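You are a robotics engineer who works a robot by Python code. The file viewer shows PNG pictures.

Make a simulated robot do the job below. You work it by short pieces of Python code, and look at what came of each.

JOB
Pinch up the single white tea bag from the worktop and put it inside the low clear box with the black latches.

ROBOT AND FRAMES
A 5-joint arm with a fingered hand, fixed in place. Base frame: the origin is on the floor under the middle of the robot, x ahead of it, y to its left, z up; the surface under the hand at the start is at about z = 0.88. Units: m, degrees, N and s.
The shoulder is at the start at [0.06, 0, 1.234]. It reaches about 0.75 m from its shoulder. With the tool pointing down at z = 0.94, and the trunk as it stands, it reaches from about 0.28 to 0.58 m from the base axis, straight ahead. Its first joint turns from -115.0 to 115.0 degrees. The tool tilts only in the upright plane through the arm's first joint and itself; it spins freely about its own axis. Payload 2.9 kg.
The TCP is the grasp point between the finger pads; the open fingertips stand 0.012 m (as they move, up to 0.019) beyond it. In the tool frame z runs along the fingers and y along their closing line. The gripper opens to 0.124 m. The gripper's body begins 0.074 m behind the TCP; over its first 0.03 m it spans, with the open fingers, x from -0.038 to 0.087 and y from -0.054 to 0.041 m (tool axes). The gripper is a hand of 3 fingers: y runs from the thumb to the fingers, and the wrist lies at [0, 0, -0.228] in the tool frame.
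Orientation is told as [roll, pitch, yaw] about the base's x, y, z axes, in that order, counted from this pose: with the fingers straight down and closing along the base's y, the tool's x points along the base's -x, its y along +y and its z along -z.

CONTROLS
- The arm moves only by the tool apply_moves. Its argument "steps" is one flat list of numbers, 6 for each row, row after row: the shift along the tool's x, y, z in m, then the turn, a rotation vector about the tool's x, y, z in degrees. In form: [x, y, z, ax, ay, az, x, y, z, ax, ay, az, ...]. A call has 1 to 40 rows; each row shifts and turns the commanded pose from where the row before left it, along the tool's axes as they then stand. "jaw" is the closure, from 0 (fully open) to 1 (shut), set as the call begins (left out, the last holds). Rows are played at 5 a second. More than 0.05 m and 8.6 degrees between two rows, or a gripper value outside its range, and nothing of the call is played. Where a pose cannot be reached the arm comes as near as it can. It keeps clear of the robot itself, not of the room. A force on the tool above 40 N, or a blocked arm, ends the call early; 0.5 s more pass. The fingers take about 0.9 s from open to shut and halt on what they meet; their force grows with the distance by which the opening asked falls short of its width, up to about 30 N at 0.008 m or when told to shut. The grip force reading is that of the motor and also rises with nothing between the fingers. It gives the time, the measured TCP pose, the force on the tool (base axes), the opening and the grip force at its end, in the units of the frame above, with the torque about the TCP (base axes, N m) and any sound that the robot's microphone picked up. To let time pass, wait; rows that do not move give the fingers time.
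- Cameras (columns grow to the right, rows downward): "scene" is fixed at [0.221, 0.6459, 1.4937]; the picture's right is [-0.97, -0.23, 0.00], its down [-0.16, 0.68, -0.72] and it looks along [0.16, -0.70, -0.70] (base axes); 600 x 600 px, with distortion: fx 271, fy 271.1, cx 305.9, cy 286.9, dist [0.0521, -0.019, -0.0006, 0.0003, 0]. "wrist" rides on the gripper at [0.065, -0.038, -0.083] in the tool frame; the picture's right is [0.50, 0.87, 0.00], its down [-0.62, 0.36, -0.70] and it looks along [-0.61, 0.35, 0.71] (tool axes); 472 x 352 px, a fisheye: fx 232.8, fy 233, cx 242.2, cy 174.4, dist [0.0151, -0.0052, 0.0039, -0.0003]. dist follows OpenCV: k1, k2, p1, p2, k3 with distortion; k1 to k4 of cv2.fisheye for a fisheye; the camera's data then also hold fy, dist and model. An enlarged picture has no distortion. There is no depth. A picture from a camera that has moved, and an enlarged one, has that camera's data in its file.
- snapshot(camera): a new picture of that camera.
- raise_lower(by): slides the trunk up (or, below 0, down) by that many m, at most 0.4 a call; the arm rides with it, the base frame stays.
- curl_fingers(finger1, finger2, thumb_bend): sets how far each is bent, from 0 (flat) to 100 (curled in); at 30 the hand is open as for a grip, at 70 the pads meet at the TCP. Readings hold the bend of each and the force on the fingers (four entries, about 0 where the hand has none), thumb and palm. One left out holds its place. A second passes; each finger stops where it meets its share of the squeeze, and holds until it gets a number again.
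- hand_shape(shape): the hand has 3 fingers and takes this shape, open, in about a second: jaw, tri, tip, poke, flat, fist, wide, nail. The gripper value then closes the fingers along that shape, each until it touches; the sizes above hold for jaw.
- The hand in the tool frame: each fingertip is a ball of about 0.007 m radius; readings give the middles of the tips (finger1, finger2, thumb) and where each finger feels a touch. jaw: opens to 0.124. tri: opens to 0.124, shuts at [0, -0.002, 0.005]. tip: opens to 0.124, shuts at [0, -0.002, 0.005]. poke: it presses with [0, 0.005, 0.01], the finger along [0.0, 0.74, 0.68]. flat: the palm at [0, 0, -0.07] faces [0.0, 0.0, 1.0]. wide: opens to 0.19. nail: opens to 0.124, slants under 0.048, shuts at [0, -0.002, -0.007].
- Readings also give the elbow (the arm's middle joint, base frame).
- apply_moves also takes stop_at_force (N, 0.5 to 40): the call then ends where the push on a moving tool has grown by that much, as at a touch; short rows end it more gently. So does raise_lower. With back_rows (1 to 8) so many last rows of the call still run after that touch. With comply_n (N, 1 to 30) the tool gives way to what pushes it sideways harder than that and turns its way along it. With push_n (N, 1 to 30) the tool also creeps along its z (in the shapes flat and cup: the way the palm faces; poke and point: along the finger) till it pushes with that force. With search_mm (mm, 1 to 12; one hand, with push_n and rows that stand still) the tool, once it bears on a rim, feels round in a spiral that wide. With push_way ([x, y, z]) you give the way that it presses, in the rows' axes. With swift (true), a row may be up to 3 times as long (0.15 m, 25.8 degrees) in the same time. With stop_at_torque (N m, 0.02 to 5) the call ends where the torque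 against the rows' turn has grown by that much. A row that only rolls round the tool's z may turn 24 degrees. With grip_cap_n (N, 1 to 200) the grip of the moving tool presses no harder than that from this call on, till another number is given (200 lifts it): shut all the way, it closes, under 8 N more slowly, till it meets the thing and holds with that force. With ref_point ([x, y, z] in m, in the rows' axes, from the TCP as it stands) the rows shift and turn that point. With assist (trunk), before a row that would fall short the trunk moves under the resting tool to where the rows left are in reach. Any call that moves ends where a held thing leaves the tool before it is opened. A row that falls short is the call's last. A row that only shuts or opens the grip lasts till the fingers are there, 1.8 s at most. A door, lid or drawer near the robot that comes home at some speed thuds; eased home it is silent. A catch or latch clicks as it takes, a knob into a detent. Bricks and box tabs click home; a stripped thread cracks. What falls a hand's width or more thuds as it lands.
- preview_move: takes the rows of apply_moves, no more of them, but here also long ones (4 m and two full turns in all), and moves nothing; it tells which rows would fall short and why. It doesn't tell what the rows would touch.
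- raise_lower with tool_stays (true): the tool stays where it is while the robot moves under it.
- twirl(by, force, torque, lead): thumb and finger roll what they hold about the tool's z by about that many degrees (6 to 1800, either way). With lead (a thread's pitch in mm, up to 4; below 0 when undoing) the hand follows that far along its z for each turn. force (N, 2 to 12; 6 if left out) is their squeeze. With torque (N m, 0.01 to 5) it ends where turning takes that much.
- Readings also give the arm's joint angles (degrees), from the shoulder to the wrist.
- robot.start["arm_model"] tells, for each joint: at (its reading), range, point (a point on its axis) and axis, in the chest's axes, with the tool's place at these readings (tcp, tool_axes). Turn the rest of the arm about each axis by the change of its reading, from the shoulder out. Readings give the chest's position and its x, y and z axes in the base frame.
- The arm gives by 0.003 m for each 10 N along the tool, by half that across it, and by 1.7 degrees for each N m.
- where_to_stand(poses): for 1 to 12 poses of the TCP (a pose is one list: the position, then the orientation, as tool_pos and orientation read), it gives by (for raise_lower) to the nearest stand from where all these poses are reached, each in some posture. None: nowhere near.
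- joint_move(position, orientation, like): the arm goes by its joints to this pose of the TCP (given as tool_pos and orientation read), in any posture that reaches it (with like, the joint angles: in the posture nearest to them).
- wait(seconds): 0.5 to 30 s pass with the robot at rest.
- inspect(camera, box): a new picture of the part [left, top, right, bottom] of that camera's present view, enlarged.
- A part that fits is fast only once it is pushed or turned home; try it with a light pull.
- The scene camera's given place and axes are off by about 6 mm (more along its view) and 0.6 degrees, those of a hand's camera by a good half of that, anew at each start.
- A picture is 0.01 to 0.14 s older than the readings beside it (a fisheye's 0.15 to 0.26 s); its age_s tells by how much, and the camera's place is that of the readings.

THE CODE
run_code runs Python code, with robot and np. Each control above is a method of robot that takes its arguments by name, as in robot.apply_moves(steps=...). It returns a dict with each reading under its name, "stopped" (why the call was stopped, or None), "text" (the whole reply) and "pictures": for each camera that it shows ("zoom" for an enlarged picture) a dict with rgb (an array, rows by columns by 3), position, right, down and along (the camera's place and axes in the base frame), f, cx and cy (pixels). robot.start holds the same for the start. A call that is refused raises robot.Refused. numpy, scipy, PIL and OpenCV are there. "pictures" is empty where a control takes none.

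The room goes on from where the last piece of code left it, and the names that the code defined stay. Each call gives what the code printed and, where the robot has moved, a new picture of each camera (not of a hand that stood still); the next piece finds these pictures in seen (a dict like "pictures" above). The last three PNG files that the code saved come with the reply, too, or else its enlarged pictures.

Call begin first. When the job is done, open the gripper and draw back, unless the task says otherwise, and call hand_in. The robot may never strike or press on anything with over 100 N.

Request:
begin()

```text
The code runs in /workdir/runs/start0.
clock: 0.0
tool_pos: [0.2485, 0.3057, 1.2472]
orientation: [-0.2, 0.1, 0.0]
contact_force: [0.7, 0.9, 0.5]
torque: [-0.01, 0.01, 0.01]
finger_gap: 0.1236
grasp_force: 0.0
shape: jaw
bend: [30.0, 30.0, 30.0]
finger forces: [0.0, 0.1, 0.0, 0.0, 0.0, 0.0]
fingertips: [[0.0591, 0.0332, 0.0057], [-0.0591, 0.0339, 0.0045], [-0.0001, -0.0693, 0.005]]
joint angles: [-58.3, 19.5, 0.0, 84.9, 0.0, 75.5, -31.7]
elbow: [0.1297, 0.1118, 1.5002]
trunk travel left (down, up): [-0.775, 0.215]
chest position: [-0.0001, 0.002, 1.2335]
chest axes: [[1.0, 0.0, 0.0002], [0.0, 1.0, -0.0022], [-0.0002, 0.0022, 1.0]]
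at 0 s; pictures: scene, wrist
```

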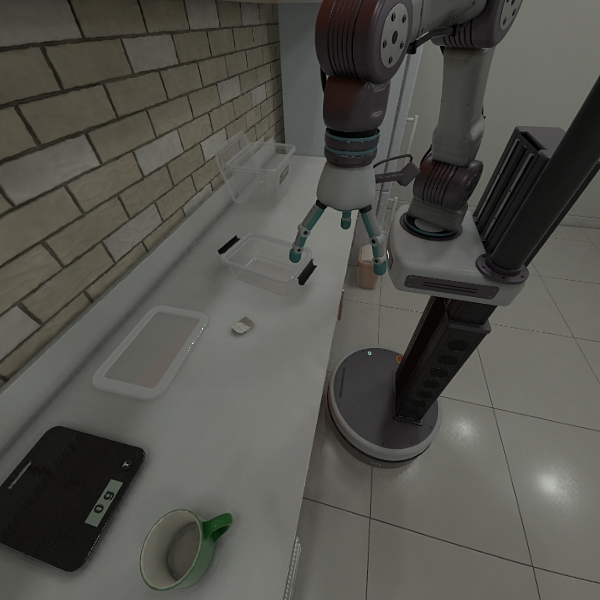

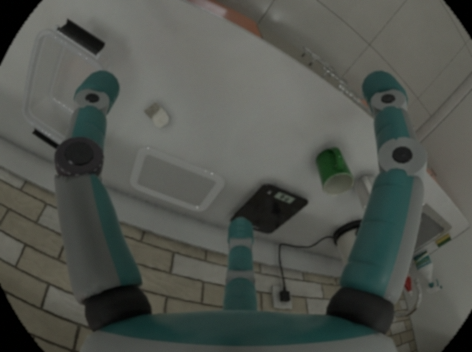

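```python
import numpy as np, cv2
from PIL import Image
s=robot.start
for k,v in s.items():
    if k!='pictures': print(k, v)
for c,p in s['pictures'].items():
    print(c,{k:v for k,v in p.items() if k!='rgb'})
r=robot.inspect(camera='scene',box=[210,295,270,355])
Image.fromarray(r['pictures']['zoom']['rgb']).save('a.png')
print({k:v for k,v in r['pictures']['zoom'].items() if k!='rgb'})
r=robot.inspect(camera='scene',box=[200,205,340,345])
Image.fromarray(r['pictures']['zoom']['rgb']).save('b.png')
r=robot.inspect(camera='wrist',box=[125,85,190,145])
Image.fromarray(r['pictures']['zoom']['rgb']).save('c.png')
```

```text
stopped None
text clock: 0.0
tool_pos: [0.2485, 0.3057, 1.2472]
orientation: [-0.2, 0.1, 0.0]
contact_force: [0.7, 0.9, 0.5]
torque: [-0.01, 0.01, 0.01]
finger_gap: 0.1236
grasp_force: 0.0
shape: jaw
bend: [30.0, 30.0, 30.0]
finger forces: [0.0, 0.1, 0.0, 0.0, 0.0, 0.0]
fingertips: [[0.0591, 0.0332, 0.0057], [-0.0591, 0.0339, 0.0045], [-0.0001, -0.0693, 0.005]]
joint angles: [-58.3, 19.5, 0.0, 84.9, 0.0, 75.5, -31.7]
elbow: [0.1297, 0.1118, 1.5002]
trunk travel left (down, up): [-0.775, 0.215]
chest position: [-0.0001, 0.002, 1.2335]
chest axes: [[1.0, 0.0, 0.0002], [0.0, 1.0, -0.0022], [-0.0002, 0.0022, 1.0]]
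clock 0.0
tool_pos [0.2485, 0.3057, 1.2472]
orientation [-0.2, 0.1, 0.0]
contact_force [0.7, 0.9, 0.5]
torque [-0.01, 0.01, 0.01]
finger_gap 0.1236
grasp_force 0.0
shape jaw
bend [30.0, 30.0, 30.0]
finger forces [0.0, 0.1, 0.0, 0.0, 0.0, 0.0]
fingertips [[0.0591, 0.0332, 0.0057], [-0.0591, 0.0339, 0.0045], [-0.0001, -0.0693, 0.005]]
joint angles [-58.3, 19.5, 0.0, 84.9, 0.0, 75.5, -31.7]
elbow [0.1297, 0.1118, 1.5002]
trunk travel left (down, up) [-0.775, 0.215]
chest position [-0.0001, 0.002, 1.2335]
chest axes [[1.0, 0.0, 0.0002], [0.0, 1.0, -0.0022], [-0.0002, 0.0022, 1.0]]
arm_model {'at': [-58.28, 19.51, 0.0, 84.88, 0.0, 75.54, -31.72], 'range': [[-112.0, 112.0], [-18.0, 155.0], [0.0, 0.0], [2.0, 147.0], [0.0, 0.0], [-115.0, 115.0], [-172.0, 172.0]], 'point': [[0.0602, -0.0025, -0.0999], [0.0602, -0.0027, 0.0001], [0.0757, 0.0221, 0.0832], [0.1282, 0.1066, 0.2662], [0.1693, 0.1732, 0.2803], [0.2477, 0.3, 0.2423], [0.2477, 0.3002, 0.1723]], 'axis': [[-0.0002, 0.0022, -1.0], [-0.8507, 0.5257, 0.0013], [0.0, 0.0, 0.0], [-0.8507, 0.5257, 0.0013], [0.0, 0.0, 0.0], [-0.8507, 0.5257, 0.0013], [0.0004, 0.0032, -1.0]], 'slides': [False, False, False, False, False, False, False], 'tcp': [0.2478, 0.3007, 0.0142], 'tool_axes': [[-1.0, 0.0, -0.0004], [0.0, 1.0, 0.0032], [0.0004, 0.0032, -1.0]]}
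scene {'position': array([0.221 , 0.6459, 1.4937]), 'right': array([-0.9739, -0.2269,  0.    ]), 'down': array([-0.1579,  0.6779, -0.718 ]), 'along': array([ 0.1629, -0.6993, -0.696 ]), 'f': 271.0, 'cx': 305.9, 'cy': 286.9, 'fy': 271.1, 'dist': array([ 0.0521, -0.019 , -0.0006,  0.0003,  0.    ]), 'model': 'radial', 'age_s': 0.115}
wrist {'position': array([0.1824, 0.2692, 1.3312]), 'right': array([-5.004e-01,  8.657e-01,  2.000e-04]), 'down': array([0.6168, 0.3564, 0.7018]), 'along': array([ 0.6076,  0.3513, -0.7123]), 'f': 232.8, 'cx': 242.2, 'cy': 174.4, 'fy': 233.0, 'dist': array([ 0.0151, -0.0052,  0.0039, -0.0003]), 'model': 'fisheye', 'age_s': 0.202}
{'position': array([0.221 , 0.6459, 1.4937]), 'right': array([-0.9739, -0.2269,  0.    ]), 'down': array([-0.1579,  0.6779, -0.718 ]), 'along': array([ 0.1629, -0.6993, -0.696 ]), 'f': 2720.0, 'cx': 957.9, 'cy': -81.1, 'age_s': 0.115}
at 0 s; pictures: a.png, b.png, c.png
```

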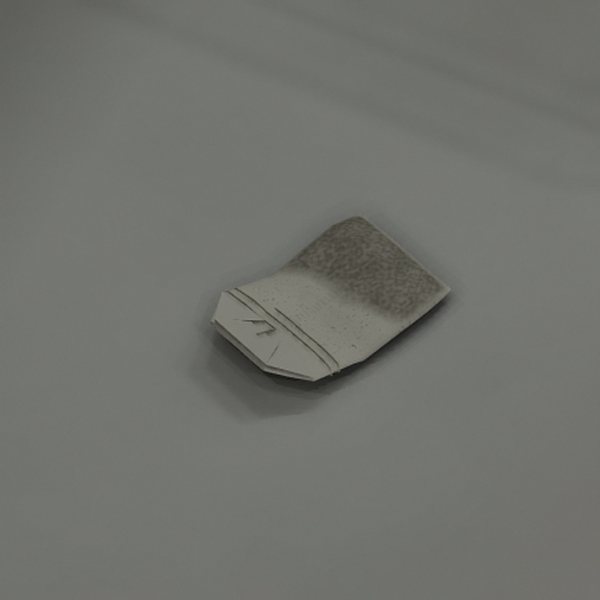

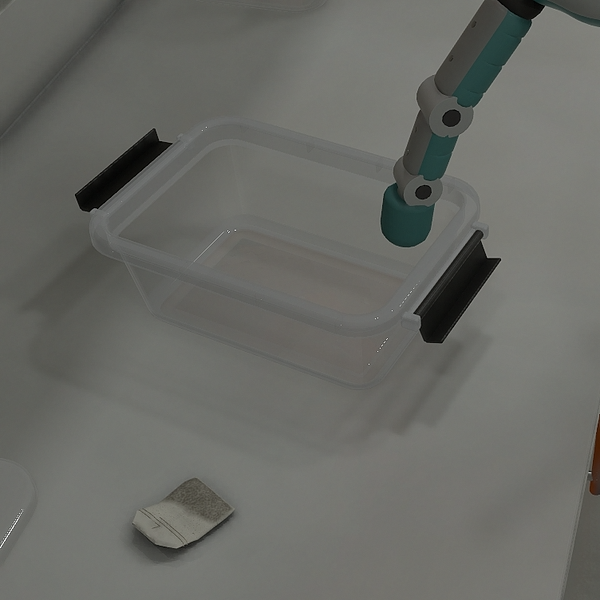

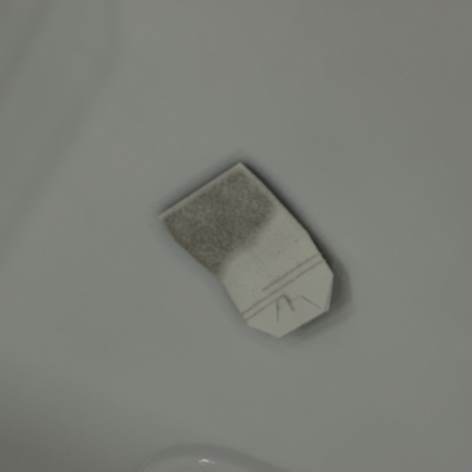

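```python
from scipy.spatial.transform import Rotation as Rot
def ray(p,u,v):
    m=p.get('model')
    if m is None:
        x=(u-p['cx'])/p['f']; y=(v-p['cy'])/p.get('fy',p['f'])
    else:
        K=np.array([[p['f'],0,p['cx']],[0,p['fy'],p['cy']],[0,0,1.]])
        pt=np.array([[[u,v]]],float)
        if m=='fisheye': x,y=cv2.fisheye.undistortPoints(pt,K,np.array(p['dist']))[0,0]
        else: x,y=cv2.undistortPoints(pt,K,np.array(p['dist']))[0,0]
    d=p['along']+x*p['right']+y*p['down']
    return np.array(p['position']),d/np.linalg.norm(d)
def onz(p,u,v,z):
    o,d=ray(p,u,v); return o+d*(z-o[2])/d[2]
def tri(rs):
    A=np.zeros((3,3));b=np.zeros(3)
    for o,d in rs:
        M=np.eye(3)-np.outer(d,d);A+=M;b+=M@o
    x=np.linalg.solve(A,b)
    return x,[round(float(np.linalg.norm(np.cross(x-o,d))),4) for o,d in rs]
def proj(p,X):
    X=np.array(X,float)-p['position']
    c=np.array([X@p['right'],X@p['down'],X@p['along']])
    m=p.get('model')
    if m is None: return np.array([p['cx']+p['f']*c[0]/c[2],p['cy']+p['f']*c[1]/c[2]])
    K=np.array([[p['f'],0,p['cx']],[0,p['fy'],p['cy']],[0,0,1.]])
    if m=='fisheye': return cv2.fisheye.projectPoints(c.reshape(1,1,3),np.zeros(3),np.zeros(3),K,np.array(p['dist']))[0].ravel()
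    return cv2.projectPoints(c.reshape(1,1,3),np.zeros(3),np.zeros(3),K,np.array(p['dist']))[0].ravel()
def zoom(cam,box,name=None):
    z=robot.inspect(camera=cam,box=[int(b) for b in box])['pictures']['zoom']
    if name: Image.fromarray(z['rgb']).save(name)
    return z
np.set_printoptions(precision=4,suppress=True)
zs=zoom('scene',[210,295,270,355]); zw=zoom('wrist',[125,85,190,145])
print(zw['rgb'].shape,{k:v for k,v in zw.items() if k!='rgb'})
pairs={'b1':((450,290),(241,163)),'b2':((357,216),(159,215)),'h1':((315,380),(330,310)),'h2':((212,320),(280,337)),'m1':((337,370),(322,257)), 'm2':((236,289),(243,317))}
for k,(a,b) in pairs.items():
    print(k,tri([ray(zs,*a),ray(zw,*b)]), onz(zs,*a,0.885),onz(zw,*b,0.885))
zb=zoom('scene',[200,205,340,345])
zwb=zoom('wrist',[5,10,145,160],'d.png')
print(zwb['rgb'].shape)
```

```text
(472, 472, 3) {'position': array([0.1824, 0.2692, 1.3312]), 'right': array([-0.5004,  0.8657,  0.0002]), 'down': array([0.6168, 0.3564, 0.7018]), 'along': array([ 0.6076,  0.3513, -0.7123]), 'f': 1347.0, 'cx': 780.0, 'cy': 620.0, 'age_s': 0.202}
b1 (array([0.467 , 0.2137, 0.8835]), [0.0024, 0.0024]) [0.4688 0.2132 0.885 ] [0.4634 0.2147 0.885 ]
b2 (array([0.504 , 0.1925, 0.8806]), [0.0026, 0.0026]) [0.5046 0.1938 0.885 ] [0.4979 0.1943 0.885 ]
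h1 (array([0.4886, 0.2605, 0.9033]), [0.0031, 0.0031]) [0.4937 0.2508 0.885 ] [0.5055 0.259  0.885 ]
h2 (array([0.523 , 0.2455, 0.8935]), [0.0023, 0.0023]) [0.5297 0.2382 0.885 ] [0.5269 0.2459 0.885 ]
m1 (array([0.4859, 0.2493, 0.8874]), [0.0021, 0.0021]) [0.4891 0.2463 0.885 ] [0.4851 0.2498 0.885 ]
m2 (array([0.5235, 0.231 , 0.8897]), [0.0017, 0.0017]) [0.5277 0.2265 0.885 ] [0.5251 0.2313 0.885 ]
(472, 472, 3)
at 0 s; pictures: d.png
```

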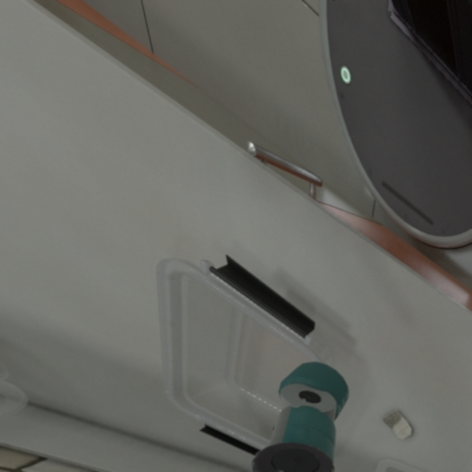

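```python
zwb=zoom('wrist',[5,10,145,160])
# latch corners
for k,(a,b) in {'latchA_far':((500,259),(227,256)),'latchA_near':((442,343),(314,322)),'latchB_far':((154,129),(200,430))}.items():
    print(k,tri([ray(zb,*a),ray(zwb,*b)]))
for z in (0.94,0.95,0.96):
    print(z,[onz(zb,u,v,z) for u,v in [(90,240),(215,115),(485,190),(375,345)]])
print('floor',[onz(zb,u,v,0.883) for u,v in [(155,315),(232,228),(372,385)]])
print(robot.where_to_stand(poses=[[0.5,0.228,0.885,0,0,64.5],[0.5,0.228,1.05,0,0,64.5],[0.48,0.04,0.92,0,0,64.5],[0.48,0.04,1.05,0,0,64.5]])['text'])
print(robot.where_to_stand(poses=[[0.5,0.228,0.885,0,0,-115.5],[0.5,0.228,1.05,0,0,-115.5],[0.48,0.04,0.92,0,0,-115.5],[0.48,0.04,1.05,0,0,-115.5]])['text'])
```

```text
latchA_far (array([ 0.3346, -0.0028,  0.9466]), [0.0029, 0.0029])
latchA_near (array([0.357 , 0.0877, 0.9418]), [0.0021, 0.0021])
latchB_far (array([ 0.637 , -0.0792,  0.9629]), [0.0032, 0.0032])
0.94 [array([0.6447, 0.0351, 0.94  ]), array([ 0.616 , -0.1476,  0.94  ]), array([ 0.3672, -0.0945,  0.94  ]), array([0.4037, 0.0965, 0.94  ])]
0.95 [array([0.6371, 0.0461, 0.95  ]), array([ 0.6089, -0.1332,  0.95  ]), array([ 0.3646, -0.0812,  0.95  ]), array([0.4004, 0.1064, 0.95  ])]
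0.96 [array([0.6294, 0.0571, 0.96  ]), array([ 0.6018, -0.1189,  0.96  ]), array([ 0.3619, -0.0678,  0.96  ]), array([0.3971, 0.1163, 0.96  ])]
floor [array([0.598 , 0.0463, 0.883 ]), array([ 0.5789, -0.0699,  0.883 ]), array([0.4131, 0.081 , 0.883 ])]
by: None
by: None
at 0 s; pictures: scene, wrist, 009_zoom.png
```

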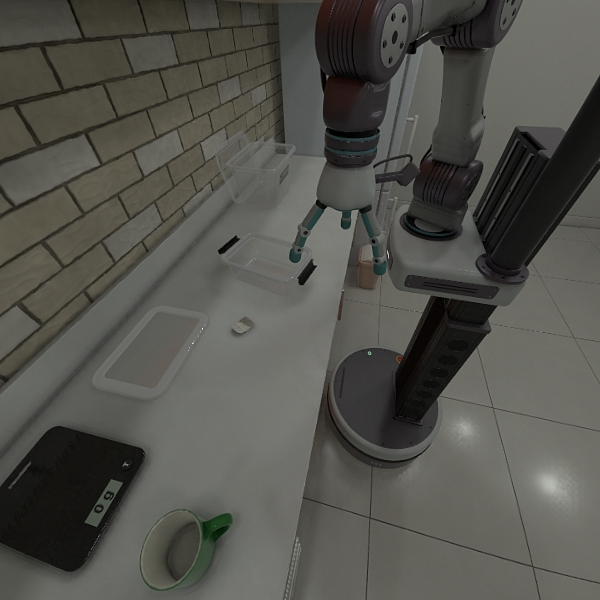

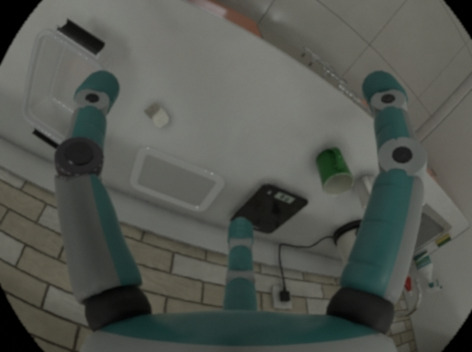

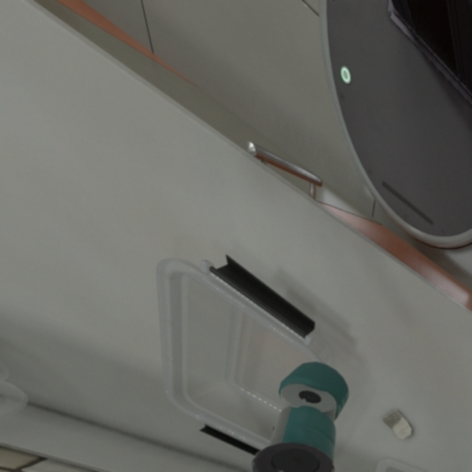

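```python
R0=np.diag([-1.,1,-1])
def Rof(o): return Rot.from_euler('xyz',o,degrees=True).as_matrix()@R0
cur={'p':np.array(s['tool_pos']),'R':Rof(s['orientation'])}
def upd(r):
    cur['p']=np.array(r['tool_pos']);cur['R']=Rof(r['orientation']);cur['r']=r;return r
def rows_to(p,o,step=0.04,ang=7.5,start=None):
    p0,Ra=(cur['p'],cur['R']) if start is None else start
    p=np.array(p,float);Rb=Rof(o)
    rv=Rot.from_matrix(Ra.T@Rb).as_rotvec()
    n=max(1,int(np.ceil(max(np.linalg.norm(p-p0)/step,np.degrees(np.linalg.norm(rv))/ang))))
    out=[];Rc=Ra.copy();dR=Rot.from_rotvec(rv/n).as_matrix()
    for i in range(n):
        out+=list(Rc.T@((p-p0)/n))+list(np.degrees(rv/n));Rc=Rc@dR
    return [float(x) for x in out]
for P in [[0.5,0.228,0.885,0,0,64.5],[0.5,0.228,1.05,0,0,64.5],[0.48,0.04,0.92,0,0,64.5],[0.48,0.04,1.05,0,0,64.5],[0.5,0.228,0.885,0,0,-115.5],[0.5,0.228,0.885,0,0,0]]:
    print(P,robot.where_to_stand(poses=[P])['text'])
    print('   ',robot.preview_move(steps=rows_to(P[:3],P[3:]))['text'])
```

```text
[0.5, 0.228, 0.885, 0, 0, 64.5] by: -0.1
    every row is in reach
fingertips at the last pose, as now bent (base frame): [[0.443, 0.19, 0.88], [0.494, 0.296, 0.88], [0.562, 0.199, 0.88]]
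[0.5, 0.228, 1.05, 0, 0, 64.5] by: 0.0
    every row is in reach
fingertips at the last pose, as now bent (base frame): [[0.443, 0.189, 1.045], [0.494, 0.296, 1.045], [0.562, 0.198, 1.045]]
[0.48, 0.04, 0.92, 0, 0, 64.5] by: -0.1
    every row is in reach
fingertips at the last pose, as now bent (base frame): [[0.424, 0.002, 0.914], [0.474, 0.108, 0.915], [0.542, 0.011, 0.914]]
[0.48, 0.04, 1.05, 0, 0, 64.5] by: 0.0
    every row is in reach
fingertips at the last pose, as now bent (base frame): [[0.423, 0.001, 1.044], [0.474, 0.108, 1.044], [0.541, 0.01, 1.044]]
[0.5, 0.228, 0.885, 0, 0, -115.5] by: -0.1
    every row is in reach
fingertips at the last pose, as now bent (base frame): [[0.556, 0.267, 0.88], [0.505, 0.16, 0.88], [0.437, 0.258, 0.88]]
[0.5, 0.228, 0.885, 0, 0, 0] by: -0.1
    every row is in reach
fingertips at the last pose, as now bent (base frame): [[0.441, 0.263, 0.88], [0.559, 0.263, 0.88], [0.5, 0.16, 0.879]]
at 0 s; pictures: scene, wrist
```

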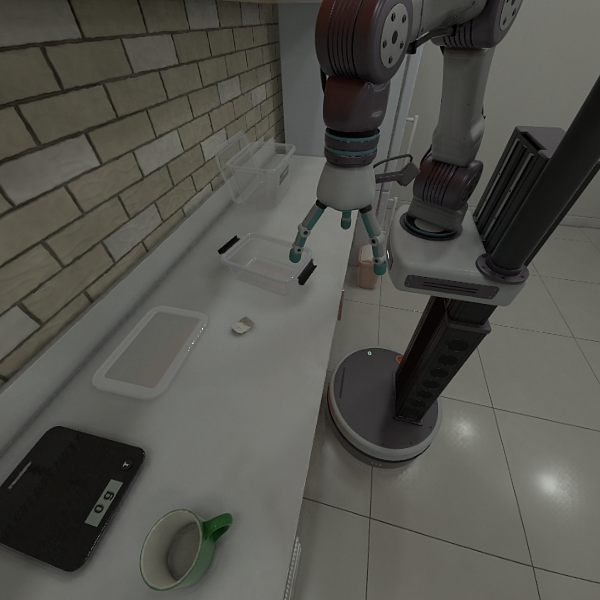

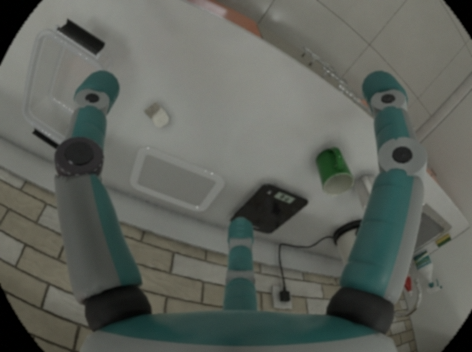

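```python
def go(p,o,step=0.04,ang=7.5,**kw):
    r=robot.apply_moves(steps=rows_to(p,o,step,ang),**kw);upd(r);brief(r);return r
def brief(r):
    print({k:r.get(k) for k in ['stopped','clock','tool_pos','orientation','contact_force','finger_gap','grasp_force','finger forces']})
r=upd(robot.raise_lower(by=-0.1));brief(r)
r=go([0.49,0.23,1.02],[0,0,64.5])
print(r['text'])
```

```text
{'stopped': None, 'clock': 1.7, 'tool_pos': [0.2468, 0.3053, 1.1464], 'orientation': [-0.2, 0.1, 0.0], 'contact_force': [-0.8, -0.3, 0.2], 'finger_gap': 0.1236, 'grasp_force': 0.0, 'finger forces': [0.0, 0.1, 0.1, 0.0, 0.0, 0.0]}
{'stopped': None, 'clock': 4.1, 'tool_pos': [0.4935, 0.2322, 1.0215], 'orientation': [-0.2, -0.1, 64.7], 'contact_force': [0.8, -0.8, 0.3], 'finger_gap': 0.1236, 'grasp_force': 0.1, 'finger forces': [0.0, 0.0, 0.0, 0.0, 0.0, 0.1]}
clock: 4.1
tool_pos: [0.4935, 0.2322, 1.0215]
orientation: [-0.2, -0.1, 64.7]
contact_force: [0.8, -0.8, 0.3]
torque: [-0.02, 0.02, -0.01]
finger_gap: 0.1236
grasp_force: 0.1
shape: jaw
bend: [30.0, 30.0, 30.0]
finger forces: [0.0, 0.0, 0.0, 0.0, 0.0, 0.1]
fingertips: [[0.0591, 0.0332, 0.0057], [-0.0591, 0.0339, 0.0045], [-0.0001, -0.0693, 0.005]]
joint angles: [-28.0, 55.7, 0.0, 48.8, 0.0, 75.2, -126.7]
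elbow: [0.2896, 0.1217, 1.2769]
joints allow a turn about the tool's z of: [290.0, -40.0]
trunk travel left (down, up): [-0.675, 0.315]
chest position: [0.0007, 0.0019, 1.137]
chest axes: [[1.0, 0.0, -0.0007], [0.0, 1.0, -0.0021], [0.0007, 0.0021, 1.0]]
at 4 s; pictures: scene, wrist
```

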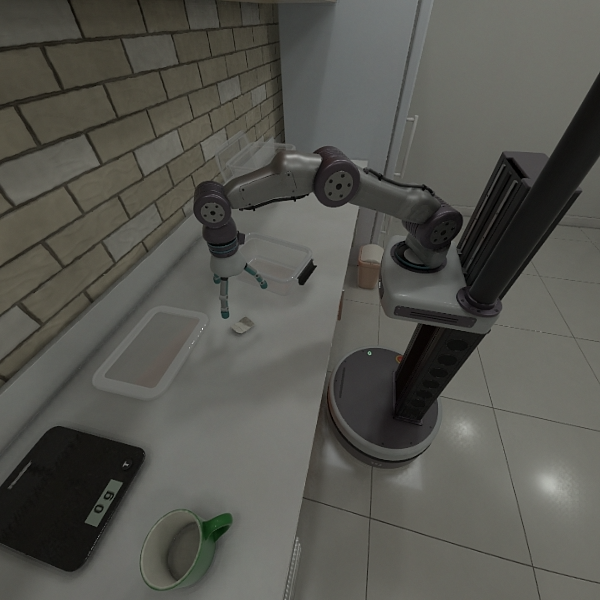

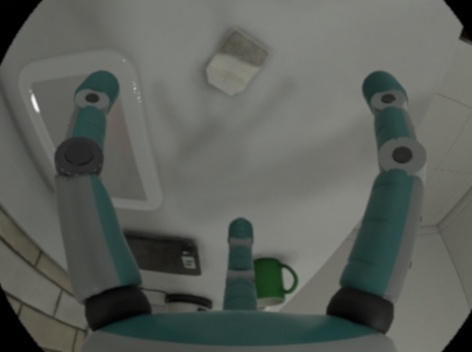

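```python
z1=zoom('wrist',[195,20,281,106],'a.png')
print({k:v for k,v in z1.items() if k!='rgb'})
zs1=zoom('scene',[222,305,264,347],'b.png')
```

```text
{'position': array([0.4993, 0.158 , 1.1055]), 'right': array([-0.9966, -0.0812, -0.0031]), 'down': array([-0.06  ,  0.7097,  0.7019]), 'along': array([-0.0548,  0.6998, -0.7122]), 'f': 972.6, 'cx': 257.3, 'cy': 765.3, 'age_s': 0.224}
at 4 s; pictures: a.png, b.png
```

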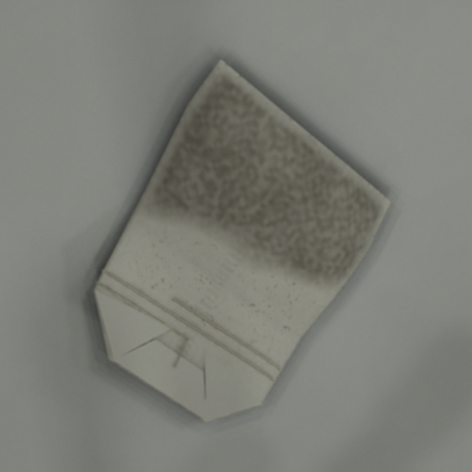

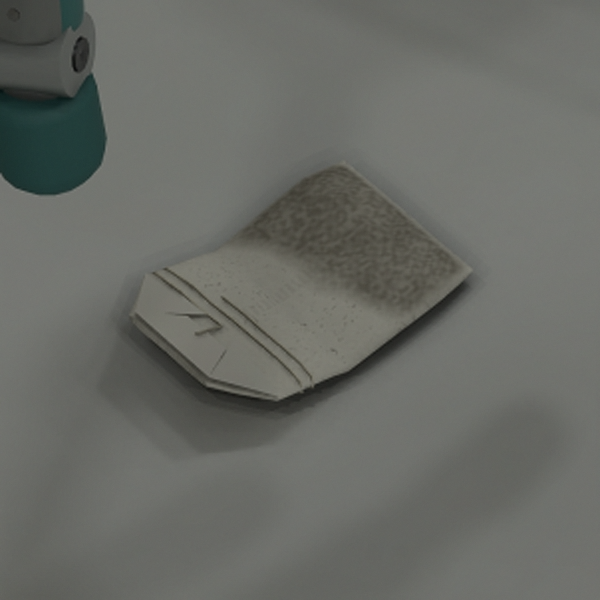

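```python
C={'b1':((390,202),(241,163),(472,270)),'b2':((221,60),(159,215),(345,163)),'s1':((262,405),(333,273),(279,401)),'t1':((207,421),(329,310),(208,386)),'t2':((110,360),(280,337),(131,317)),'s2':((95,291),(248,326),(147,274)),'staple':((181,350),(288,299),(207,322))}
for k,(a,b,c) in C.items():
    print(k,tri([ray(z1,*a),ray(zw,*b)]),tri([ray(z1,*a),ray(zs1,*c)]),tri([ray(z1,*a),ray(zw,*b),ray(zs1,*c)]))
```

```text
b1 (array([0.4676, 0.2141, 0.8785]), [0.0002, 0.0002]) (array([0.4687, 0.2128, 0.8851]), [0.0002, 0.0002]) (array([0.4678, 0.2132, 0.8826]), [0.0004, 0.0026, 0.0024])
b2 (array([0.5041, 0.1931, 0.8764]), [0.0002, 0.0002]) (array([0.5041, 0.1922, 0.8841]), [0.0001, 0.0001]) (array([0.5035, 0.1924, 0.8813]), [0.0006, 0.0026, 0.0023])
s1 (array([0.4903, 0.2561, 0.8849]), [0.001, 0.001]) (array([0.4911, 0.2546, 0.8905]), [0.0001, 0.0001]) (array([0.4903, 0.2549, 0.8883]), [0.0009, 0.0025, 0.0021])
t1 (array([0.503 , 0.2593, 0.8894]), [0.0006, 0.0006]) (array([0.5034, 0.2573, 0.8951]), [0.0002, 0.0002]) (array([0.5027, 0.2579, 0.8931]), [0.0006, 0.0025, 0.0021])
t2 (array([0.5248, 0.2469, 0.8888]), [0.0011, 0.0011]) (array([0.5247, 0.2454, 0.8948]), [0.0, 0.0]) (array([0.5241, 0.2457, 0.8926]), [0.001, 0.0025, 0.0019])
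s2 (array([0.5284, 0.2343, 0.8851]), [0.0005, 0.0005]) (array([0.5278, 0.2326, 0.8913]), [0.0001, 0.0001]) (array([0.5274, 0.2332, 0.8893]), [0.0008, 0.0023, 0.0018])
staple (array([0.5094, 0.2448, 0.8853]), [0.0011, 0.0011]) (array([0.5099, 0.2425, 0.894 ]), [0.0004, 0.0004]) (array([0.5089, 0.2431, 0.8907]), [0.0009, 0.0037, 0.0031])
at 4 s; pictures: none, as the robot has not moved
```

```python
Z=[0.0]*6
for sh in ['tip','nail']:
    r=robot.hand_shape(shape=sh);print(sh,r['finger_gap'],r['fingertips'],r['bend'])
    for j in [0.5,0.6,0.7]:
        r=robot.apply_moves(steps=Z*3,jaw=j);upd(r);print(sh,j,r['finger_gap'],r['fingertips'],r['bend'],r['tool_pos'])
    Image.fromarray(robot.snapshot(camera='wrist')['pictures']['wrist']['rgb']).resize((944,704)).save(sh+'.png')
zoom('scene',[195,250,285,340],'b.png');
```

```text
tip 0.1236 [[0.0591, 0.0332, 0.0057], [-0.0591, 0.0339, 0.0045], [-0.0001, -0.0693, 0.005]] [30.0, 30.0, 30.0]
tip 0.5 0.0616 [[0.033, 0.0189, 0.005], [-0.0332, 0.0185, 0.0044], [0.0006, -0.037, 0.0049]] [50.0, 50.0, 50.0] [0.4938, 0.2315, 1.0222]
tip 0.6 0.0491 [[0.0259, 0.0148, 0.0048], [-0.0273, 0.0169, 0.0054], [-0.0004, -0.0314, 0.0054]] [55.0, 54.0, 54.0] [0.4938, 0.2315, 1.0221]
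tip 0.7 0.0384 [[0.021, 0.0127, 0.0043], [-0.0221, 0.0116, 0.0042], [-0.0003, -0.0246, 0.0049]] [59.0, 59.0, 57.0] [0.4938, 0.2315, 1.0221]
nail 0.1167 [[0.0586, 0.0344, 0.0064], [-0.0583, 0.0347, 0.0067], [0.0003, -0.0671, 0.005]] [31.0, 31.0, 33.0]
nail 0.5 0.0624 [[0.0318, 0.0183, -0.0001], [-0.0316, 0.0181, 0.0], [0.0, -0.0372, 0.0]] [51.0, 52.0, 40.0] [0.4938, 0.2315, 1.0221]
nail 0.6 0.0498 [[0.0268, 0.0162, -0.0057], [-0.0262, 0.0145, -0.0066], [0.0006, -0.0306, -0.0058]] [57.0, 58.0, 43.0] [0.4938, 0.2315, 1.0221]
nail 0.7 0.0365 [[0.0216, 0.0123, -0.0084], [-0.0205, 0.0122, -0.0091], [0.0001, -0.0257, -0.0064]] [63.0, 63.0, 51.0] [0.4938, 0.2315, 1.0221]
at 16 s; pictures: scene, wrist, tip.png, nail.png, b.png
```

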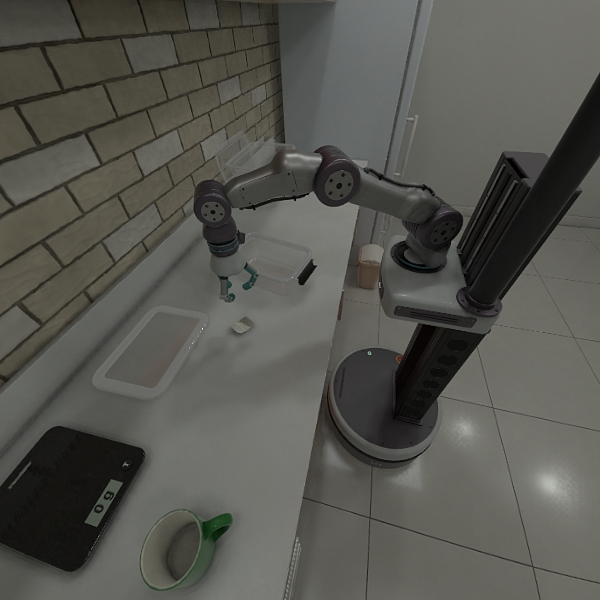

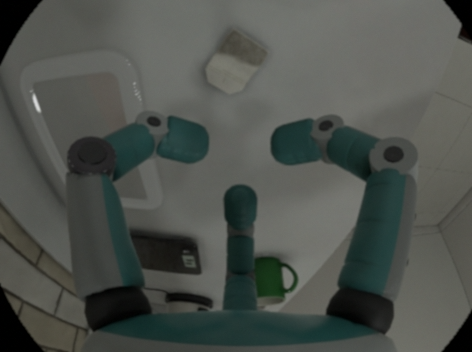

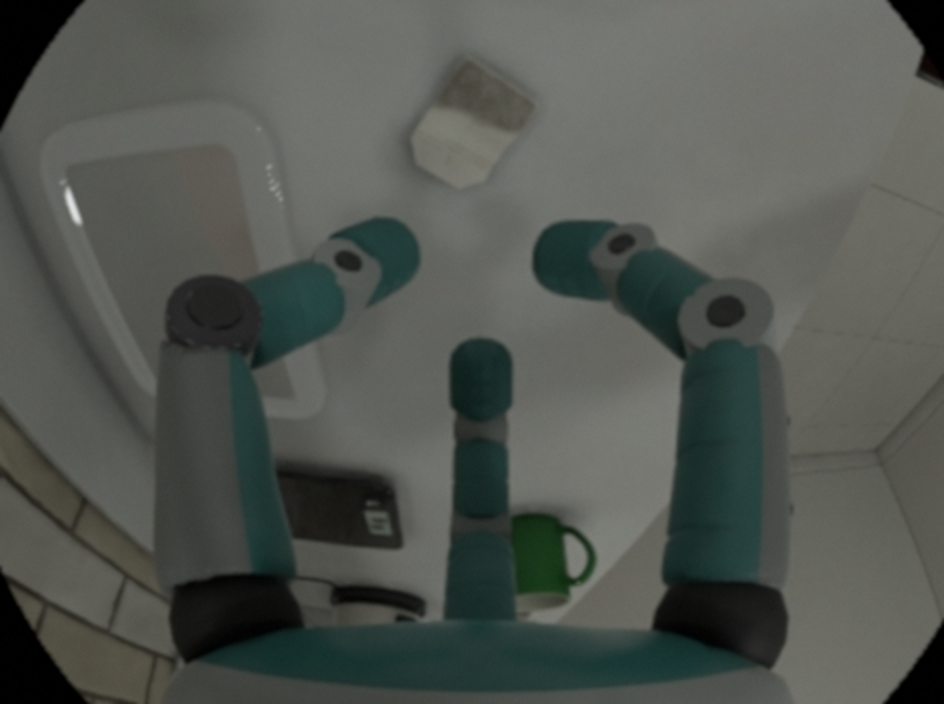

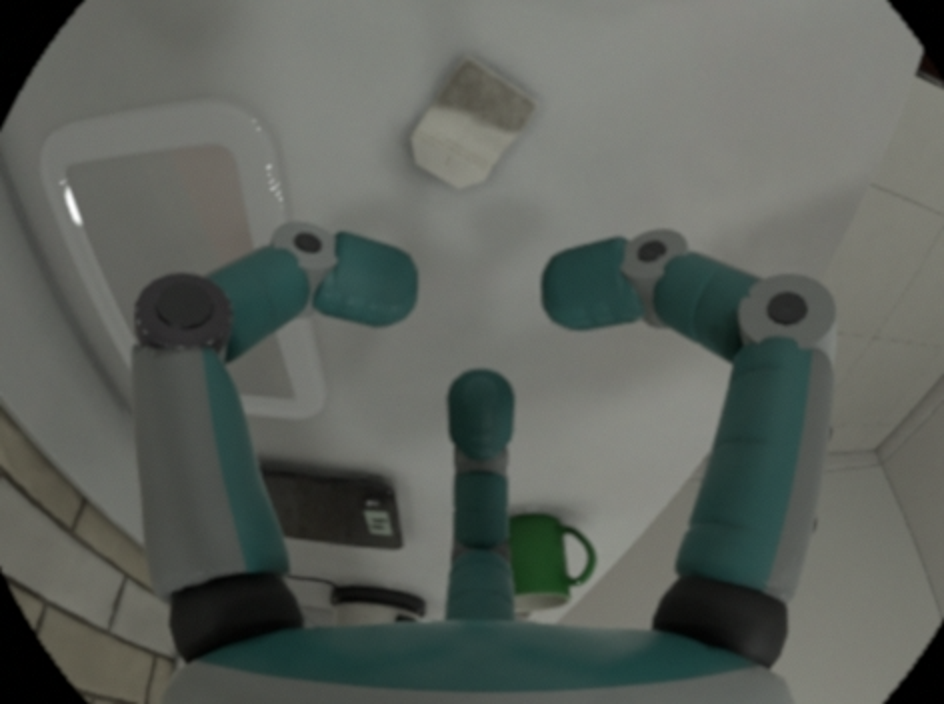

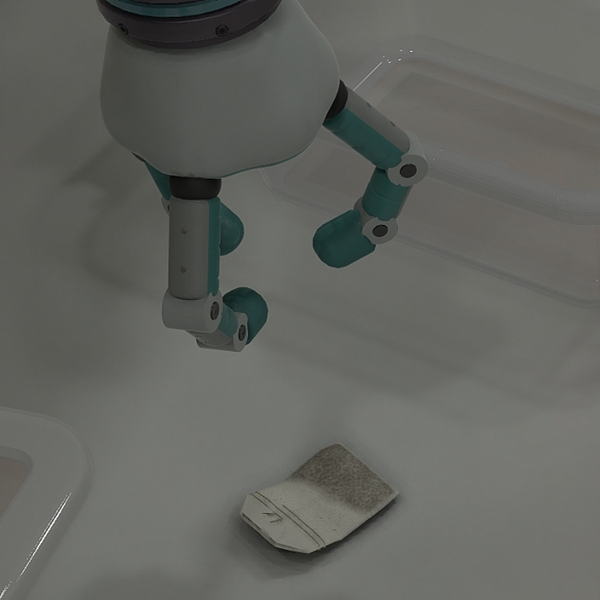

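```python
r=robot.hand_shape(shape='tip');upd(r)
r=go([0.498,0.225,0.94],[0,0,29.7],step=0.02,jaw=0.35)
r=upd(robot.wait(seconds=0.5));print(r['text'])
w=robot.snapshot(camera='wrist')['pictures']['wrist']
c=proj(w,[0.4995,0.227,0.885]);print(c)
z2=zoom('wrist',[c[0]-75,c[1]-75,c[0]+75,c[1]+75],'a.png')
zs2=zoom('scene',[205,275,285,355],'b.png')
```

```text
{'stopped': None, 'clock': 18.1, 'tool_pos': [0.4962, 0.223, 0.9371], 'orientation': [-0.2, 0.1, 29.8], 'contact_force': [0.2, -0.3, -0.5], 'finger_gap': 0.075, 'grasp_force': 0.1, 'finger forces': [0.1, 0.0, 0.0, 0.0, 0.0, 0.1]}
clock: 18.6
tool_pos: [0.4963, 0.2222, 0.9392]
orientation: [-0.2, 0.2, 29.8]
contact_force: [0.8, 0.5, -0.2]
mean force: [0.07, 0.03, -0.09]
torque: [0.02, -0.02, -0.01]
finger_gap: 0.0791
grasp_force: 0.1
shape: tip
bend: [44.0, 44.0, 45.0]
finger forces: [0.1, 0.0, 0.1, 0.0, 0.1, 0.0]
fingertips: [[0.0392, 0.0227, 0.0055], [-0.04, 0.0235, 0.0051], [-0.0002, -0.0472, 0.0055]]
joint angles: [-26.9, 61.6, 0.0, 57.1, 0.0, 61.4, -92.9]
elbow: [0.3042, 0.1225, 1.246]
trunk travel left (down, up): [-0.675, 0.315]
chest position: [0.0011, 0.0019, 1.137]
chest axes: [[1.0, 0.0, -0.0011], [0.0, 1.0, -0.0021], [0.0011, 0.0021, 1.0]]
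[239.0653 116.3168]
at 19 s; pictures: scene, wrist, a.png, b.png
```

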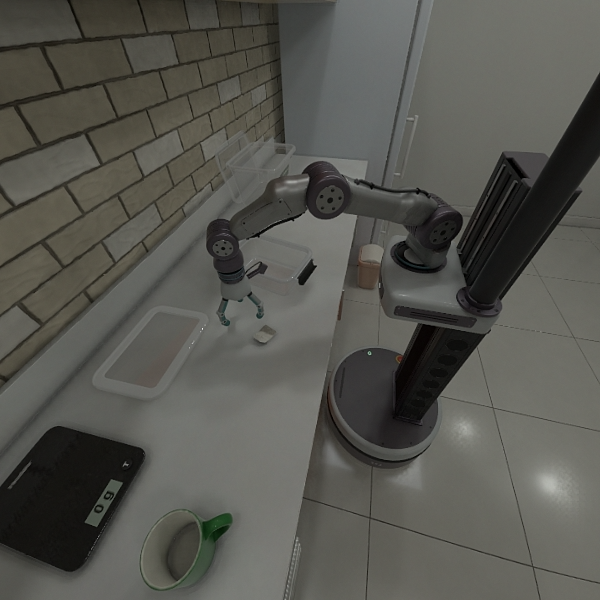

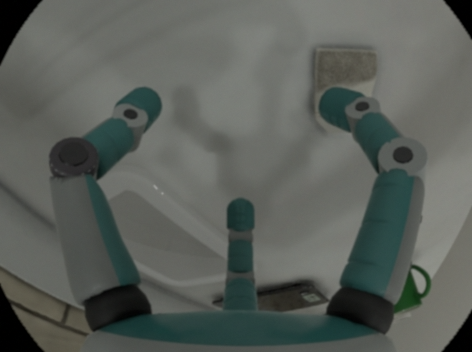

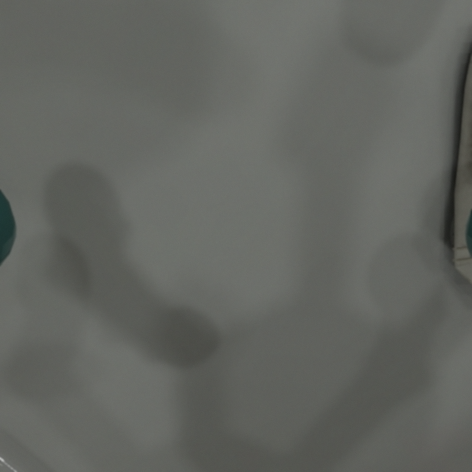

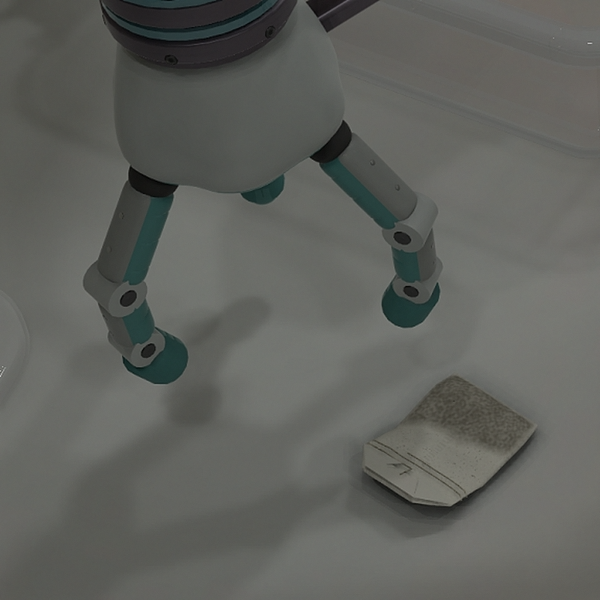

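```python
zA=zoom('scene',[243,313,285,355],'a.png')
r=go([0.47,0.245,0.985],[0,0,29.7],step=0.02,jaw=0.0)
r=upd(robot.wait(seconds=2));brief(r)
zB=zoom('scene',[243,313,285,355],'b.png')
w=robot.snapshot(camera='wrist')['pictures']['wrist']
g=onz(zB,300,300,0.885);print(g)
c=proj(w,g);print(c)
z3=zoom('wrist',[c[0]-55,c[1]-55,c[0]+55,c[1]+55],'c.png')
```

```text
{'stopped': None, 'clock': 19.7, 'tool_pos': [0.4697, 0.2446, 0.9847], 'orientation': [-0.2, 0.1, 29.8], 'contact_force': [0.4, 0.6, -0.3], 'finger_gap': 0.1234, 'grasp_force': 0.0, 'finger forces': [0.0, 0.0, 0.0, 0.0, 0.0, 0.0]}
{'stopped': None, 'clock': 21.7, 'tool_pos': [0.4706, 0.245, 0.9843], 'orientation': [-0.2, 0.2, 29.8], 'contact_force': [0.1, -0.9, 0.7], 'finger_gap': 0.1235, 'grasp_force': 0.0, 'finger forces': [0.1, 0.0, 0.0, 0.1, 0.1, 0.0]}
[0.433  0.2401 0.885 ]
[278.4744  57.4138]
at 22 s; pictures: scene, wrist, a.png, b.png, c.png
```

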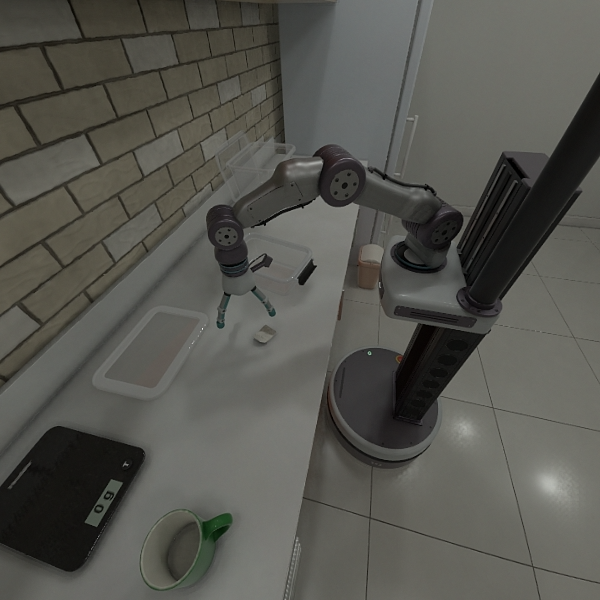

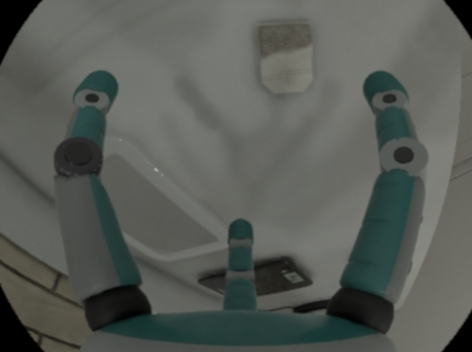

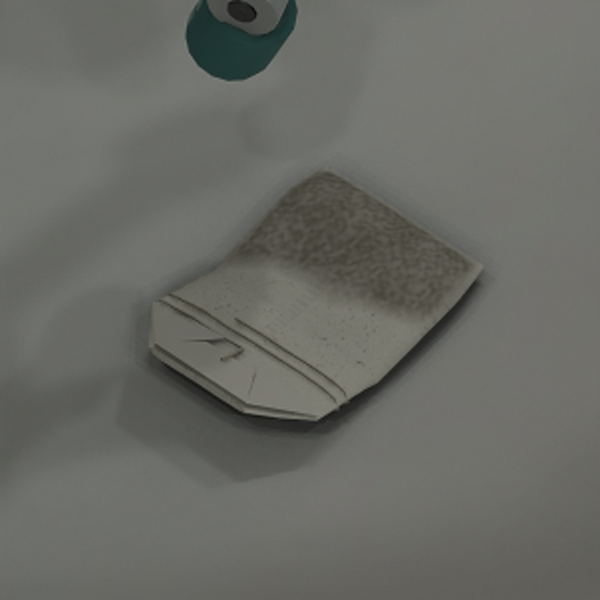

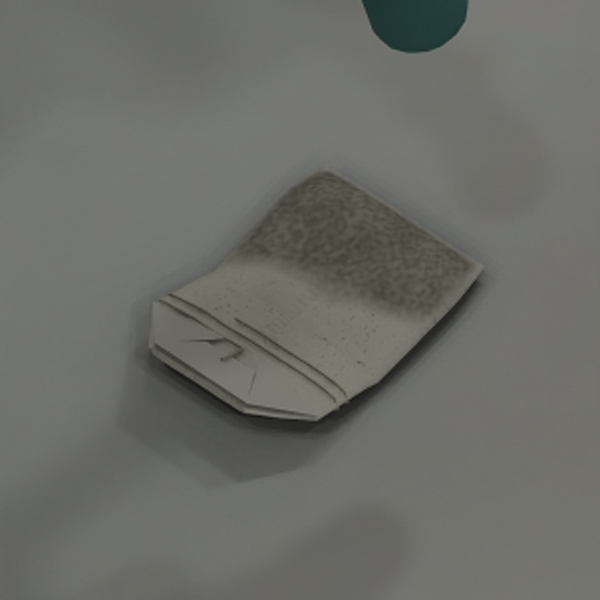

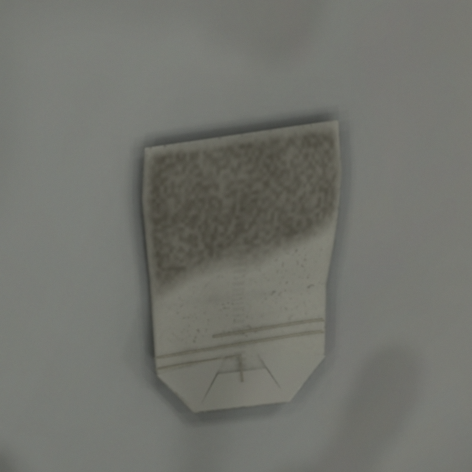

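```python
C={'b1':((338,121),(484,266)),'b2':((145,148),(327,168)),'s1':((325,357),(318,421)),'t1':((290,402),(245,413)),'t2':((194,412),(149,348)),'s2':((157,374),(153,303)),'staple':((240,366),(231,351))}
Q={}
for k,(a,b) in C.items():
    Q[k],e=tri([ray(z3,*a),ray(zB,*b)]);print(k,Q[k],e)
bm=(Q['b1']+Q['b2'])/2;tm=(Q['t1']+Q['t2'])/2
ax=(tm-bm)[:2];L=np.linalg.norm(ax);ax/=L
print(bm,tm,L,np.degrees(np.arctan2(ax[1],ax[0])),np.linalg.norm(Q['b1']-Q['b2']),np.degrees(np.arctan2(*(Q['b2']-Q['b1'])[[1,0]])))
```

```text
b1 [0.3993 0.2249 0.8867] [0.0015, 0.0015]
b2 [0.4367 0.2086 0.8854] [0.0016, 0.0016]
s1 [0.4169 0.2688 0.8913] [0.0016, 0.0016]
t1 [0.4288 0.2732 0.8959] [0.0018, 0.0018]
t2 [0.4513 0.2634 0.8952] [0.0017, 0.0017]
s2 [0.4558 0.2511 0.8913] [0.0017, 0.0017]
staple [0.4367 0.2592 0.8934] [0.002, 0.002]
[0.418  0.2168 0.886 ] [0.4401 0.2683 0.8956] 0.05601253434390412 66.84920875636234 0.040773983663896556 -23.527449888955044
at 22 s; pictures: none, as the robot has not moved
```

```python
r=go([0.430,0.245,0.975],[0,0,36.7],step=0.02,jaw=0.3)
r=upd(robot.wait(seconds=0.5))
r=go([0.430,0.245,0.925],[0,0,36.7],step=0.012)
r=upd(robot.wait(seconds=0.5));print(r['text'])
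w=robot.snapshot(camera='wrist')['pictures']['wrist']
c=proj(w,[0.429,0.243,0.888]);print(c)
z4=zoom('wrist',[c[0]-75,c[1]-75,c[0]+75,c[1]+75],'a.png')
zs4=zoom('scene',[225,285,305,365],'b.png')
```

```text
{'stopped': None, 'clock': 22.9, 'tool_pos': [0.4274, 0.2447, 0.9762], 'orientation': [-0.1, -0.4, 36.6], 'contact_force': [-0.1, 0.8, 1.1], 'finger_gap': 0.0761, 'grasp_force': 0.0, 'finger forces': [0.0, 0.1, 0.1, 0.1, 0.1, 0.0]}
{'stopped': None, 'clock': 24.8, 'tool_pos': [0.4293, 0.2452, 0.9238], 'orientation': [-0.2, 0.0, 37.0], 'contact_force': [-1.0, -0.1, -0.3], 'finger_gap': 0.084, 'grasp_force': 0.1, 'finger forces': [0.1, 0.0, 0.1, 0.0, 0.1, 0.0]}
clock: 25.3
tool_pos: [0.4292, 0.2452, 0.924]
orientation: [-0.2, 0.0, 37.0]
contact_force: [-0.4, 0.0, 0.3]
mean force: [0.12, -0.05, -0.21]
torque: [-0.01, 0.0, 0.0]
finger_gap: 0.084
grasp_force: 0.0
shape: tip
bend: [42.0, 42.0, 44.0]
finger forces: [0.0, 0.0, 0.1, 0.0, 0.0, 0.0]
fingertips: [[0.043, 0.0256, 0.0046], [-0.0429, 0.0256, 0.0044], [-0.0009, -0.05, 0.0062]]
joint angles: [-33.4, 53.1, 0.0, 80.5, 0.0, 46.2, -93.5]
elbow: [0.2733, 0.1395, 1.287]
trunk travel left (down, up): [-0.675, 0.315]
chest position: [0.0008, 0.002, 1.137]
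chest axes: [[1.0, 0.0, -0.0008], [0.0, 1.0, -0.0022], [0.0008, 0.0022, 1.0]]
[240.0173 116.4695]
at 25 s; pictures: scene, wrist, a.png, b.png
```

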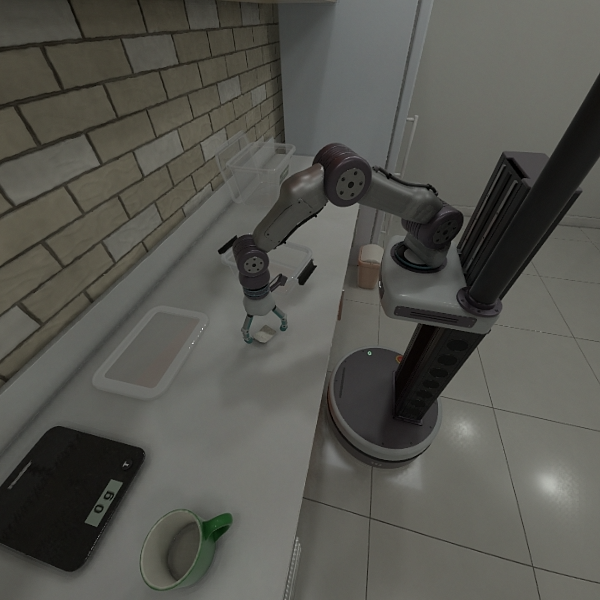

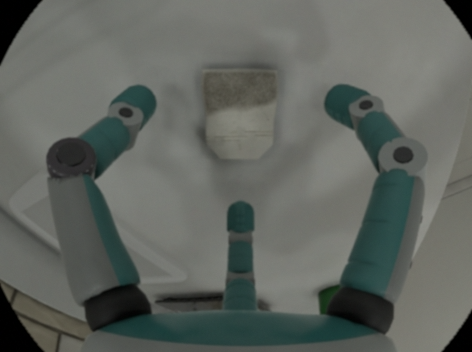

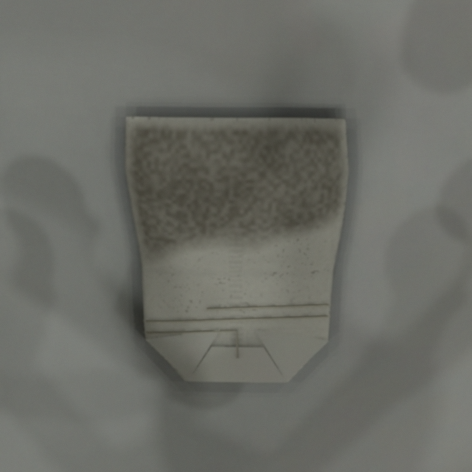

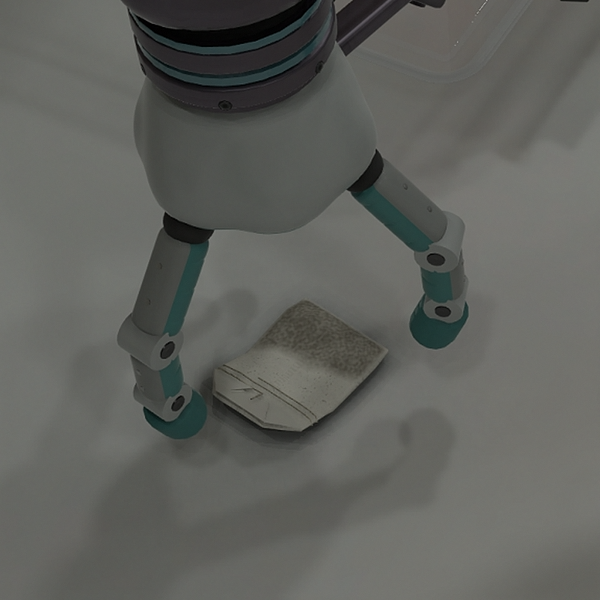

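```python
for k,a,b in [('b1',(345,119),(338,121)),('b2',(126,117),(145,148)),('t1',(287,382),(290,402)),('t2',(187,381),(194,412))]:
    print(k,tri([ray(z4,*a),ray(z3,*b)]))
r=go([0.4292,0.2452,0.905],[0,0,36.9],step=0.008,stop_at_force=3)
r=robot.apply_moves(steps=[0,0,0.002,0,0,0]*12,stop_at_force=2.0);upd(r);print(r['text'])
r=upd(robot.wait(seconds=0.6));print(r['text'])
w=robot.snapshot(camera='wrist')['pictures']['wrist']
z5=zoom('wrist',[110,40,370,260],'a.png')
zs5=zoom('scene',[230,295,300,365],'b.png')
```

```text
b1 (array([0.3985, 0.2235, 0.8884]), [0.0004, 0.0004])
b2 (array([0.4353, 0.207 , 0.8899]), [0.0003, 0.0003])
t1 (array([0.4275, 0.27  , 0.8998]), [0.0005, 0.0005])
t2 (array([0.4494, 0.2609, 0.8991]), [0.0001, 0.0001])
{'stopped': None, 'clock': 26.6, 'tool_pos': [0.4304, 0.2467, 0.9051], 'orientation': [-0.1, 0.2, 36.5], 'contact_force': [-0.6, 0.0, 0.9], 'finger_gap': 0.084, 'grasp_force': 0.0, 'finger forces': [0.0, 0.0, 0.0, 0.0, 0.1, 0.1]}
clock: 28.8
tool_pos: [0.4304, 0.2455, 0.8928]
orientation: [-0.1, 0.1, 36.5]
contact_force: [-0.3, -0.1, -0.3]
torque: [0.01, 0.0, 0.02]
finger_gap: 0.0841
grasp_force: 0.0
shape: tip
bend: [42.0, 42.0, 44.0]
finger forces: [0.1, 0.1, 0.0, 0.0, 0.1, 0.0]
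fingertips: [[0.043, 0.0256, 0.0046], [-0.0442, 0.0249, 0.0052], [-0.0009, -0.05, 0.0062]]
joint angles: [-33.4, 57.5, 0.0, 79.8, 0.0, 42.6, -93.2]
elbow: [0.2799, 0.1452, 1.2675]
joints allow a turn about the tool's z of: [260.0, -70.0]
trunk travel left (down, up): [-0.677, 0.313]
chest position: [0.0008, 0.002, 1.137]
chest axes: [[1.0, 0.0, -0.0008], [0.0, 1.0, -0.0022], [0.0008, 0.0022, 1.0]]
stopped in row 8: the force on the tool changed by as much as was asked; the commanded pose now lies on the row's line, as far along as the tool got
clock: 29.4
tool_pos: [0.4305, 0.2455, 0.8929]
orientation: [-0.1, 0.1, 36.5]
contact_force: [0.9, -0.2, -0.6]
mean force: [0.22, -0.15, 0.06]
torque: [0.0, 0.03, -0.02]
finger_gap: 0.0841
grasp_force: 0.1
shape: tip
bend: [42.0, 42.0, 44.0]
finger forces: [0.1, 0.1, 0.1, 0.0, 0.0, 0.0]
fingertips: [[0.043, 0.0256, 0.0046], [-0.0442, 0.0249, 0.0052], [-0.0009, -0.05, 0.0062]]
joint angles: [-33.4, 57.6, 0.0, 79.8, 0.0, 42.7, -93.2]
elbow: [0.2799, 0.1452, 1.2675]
trunk travel left (down, up): [-0.677, 0.313]
chest position: [0.0008, 0.002, 1.137]
chest axes: [[1.0, 0.0, -0.0008], [0.0, 1.0, -0.0022], [0.0008, 0.0022, 1.0]]
at 29 s; pictures: scene, wrist, a.png, b.png
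```

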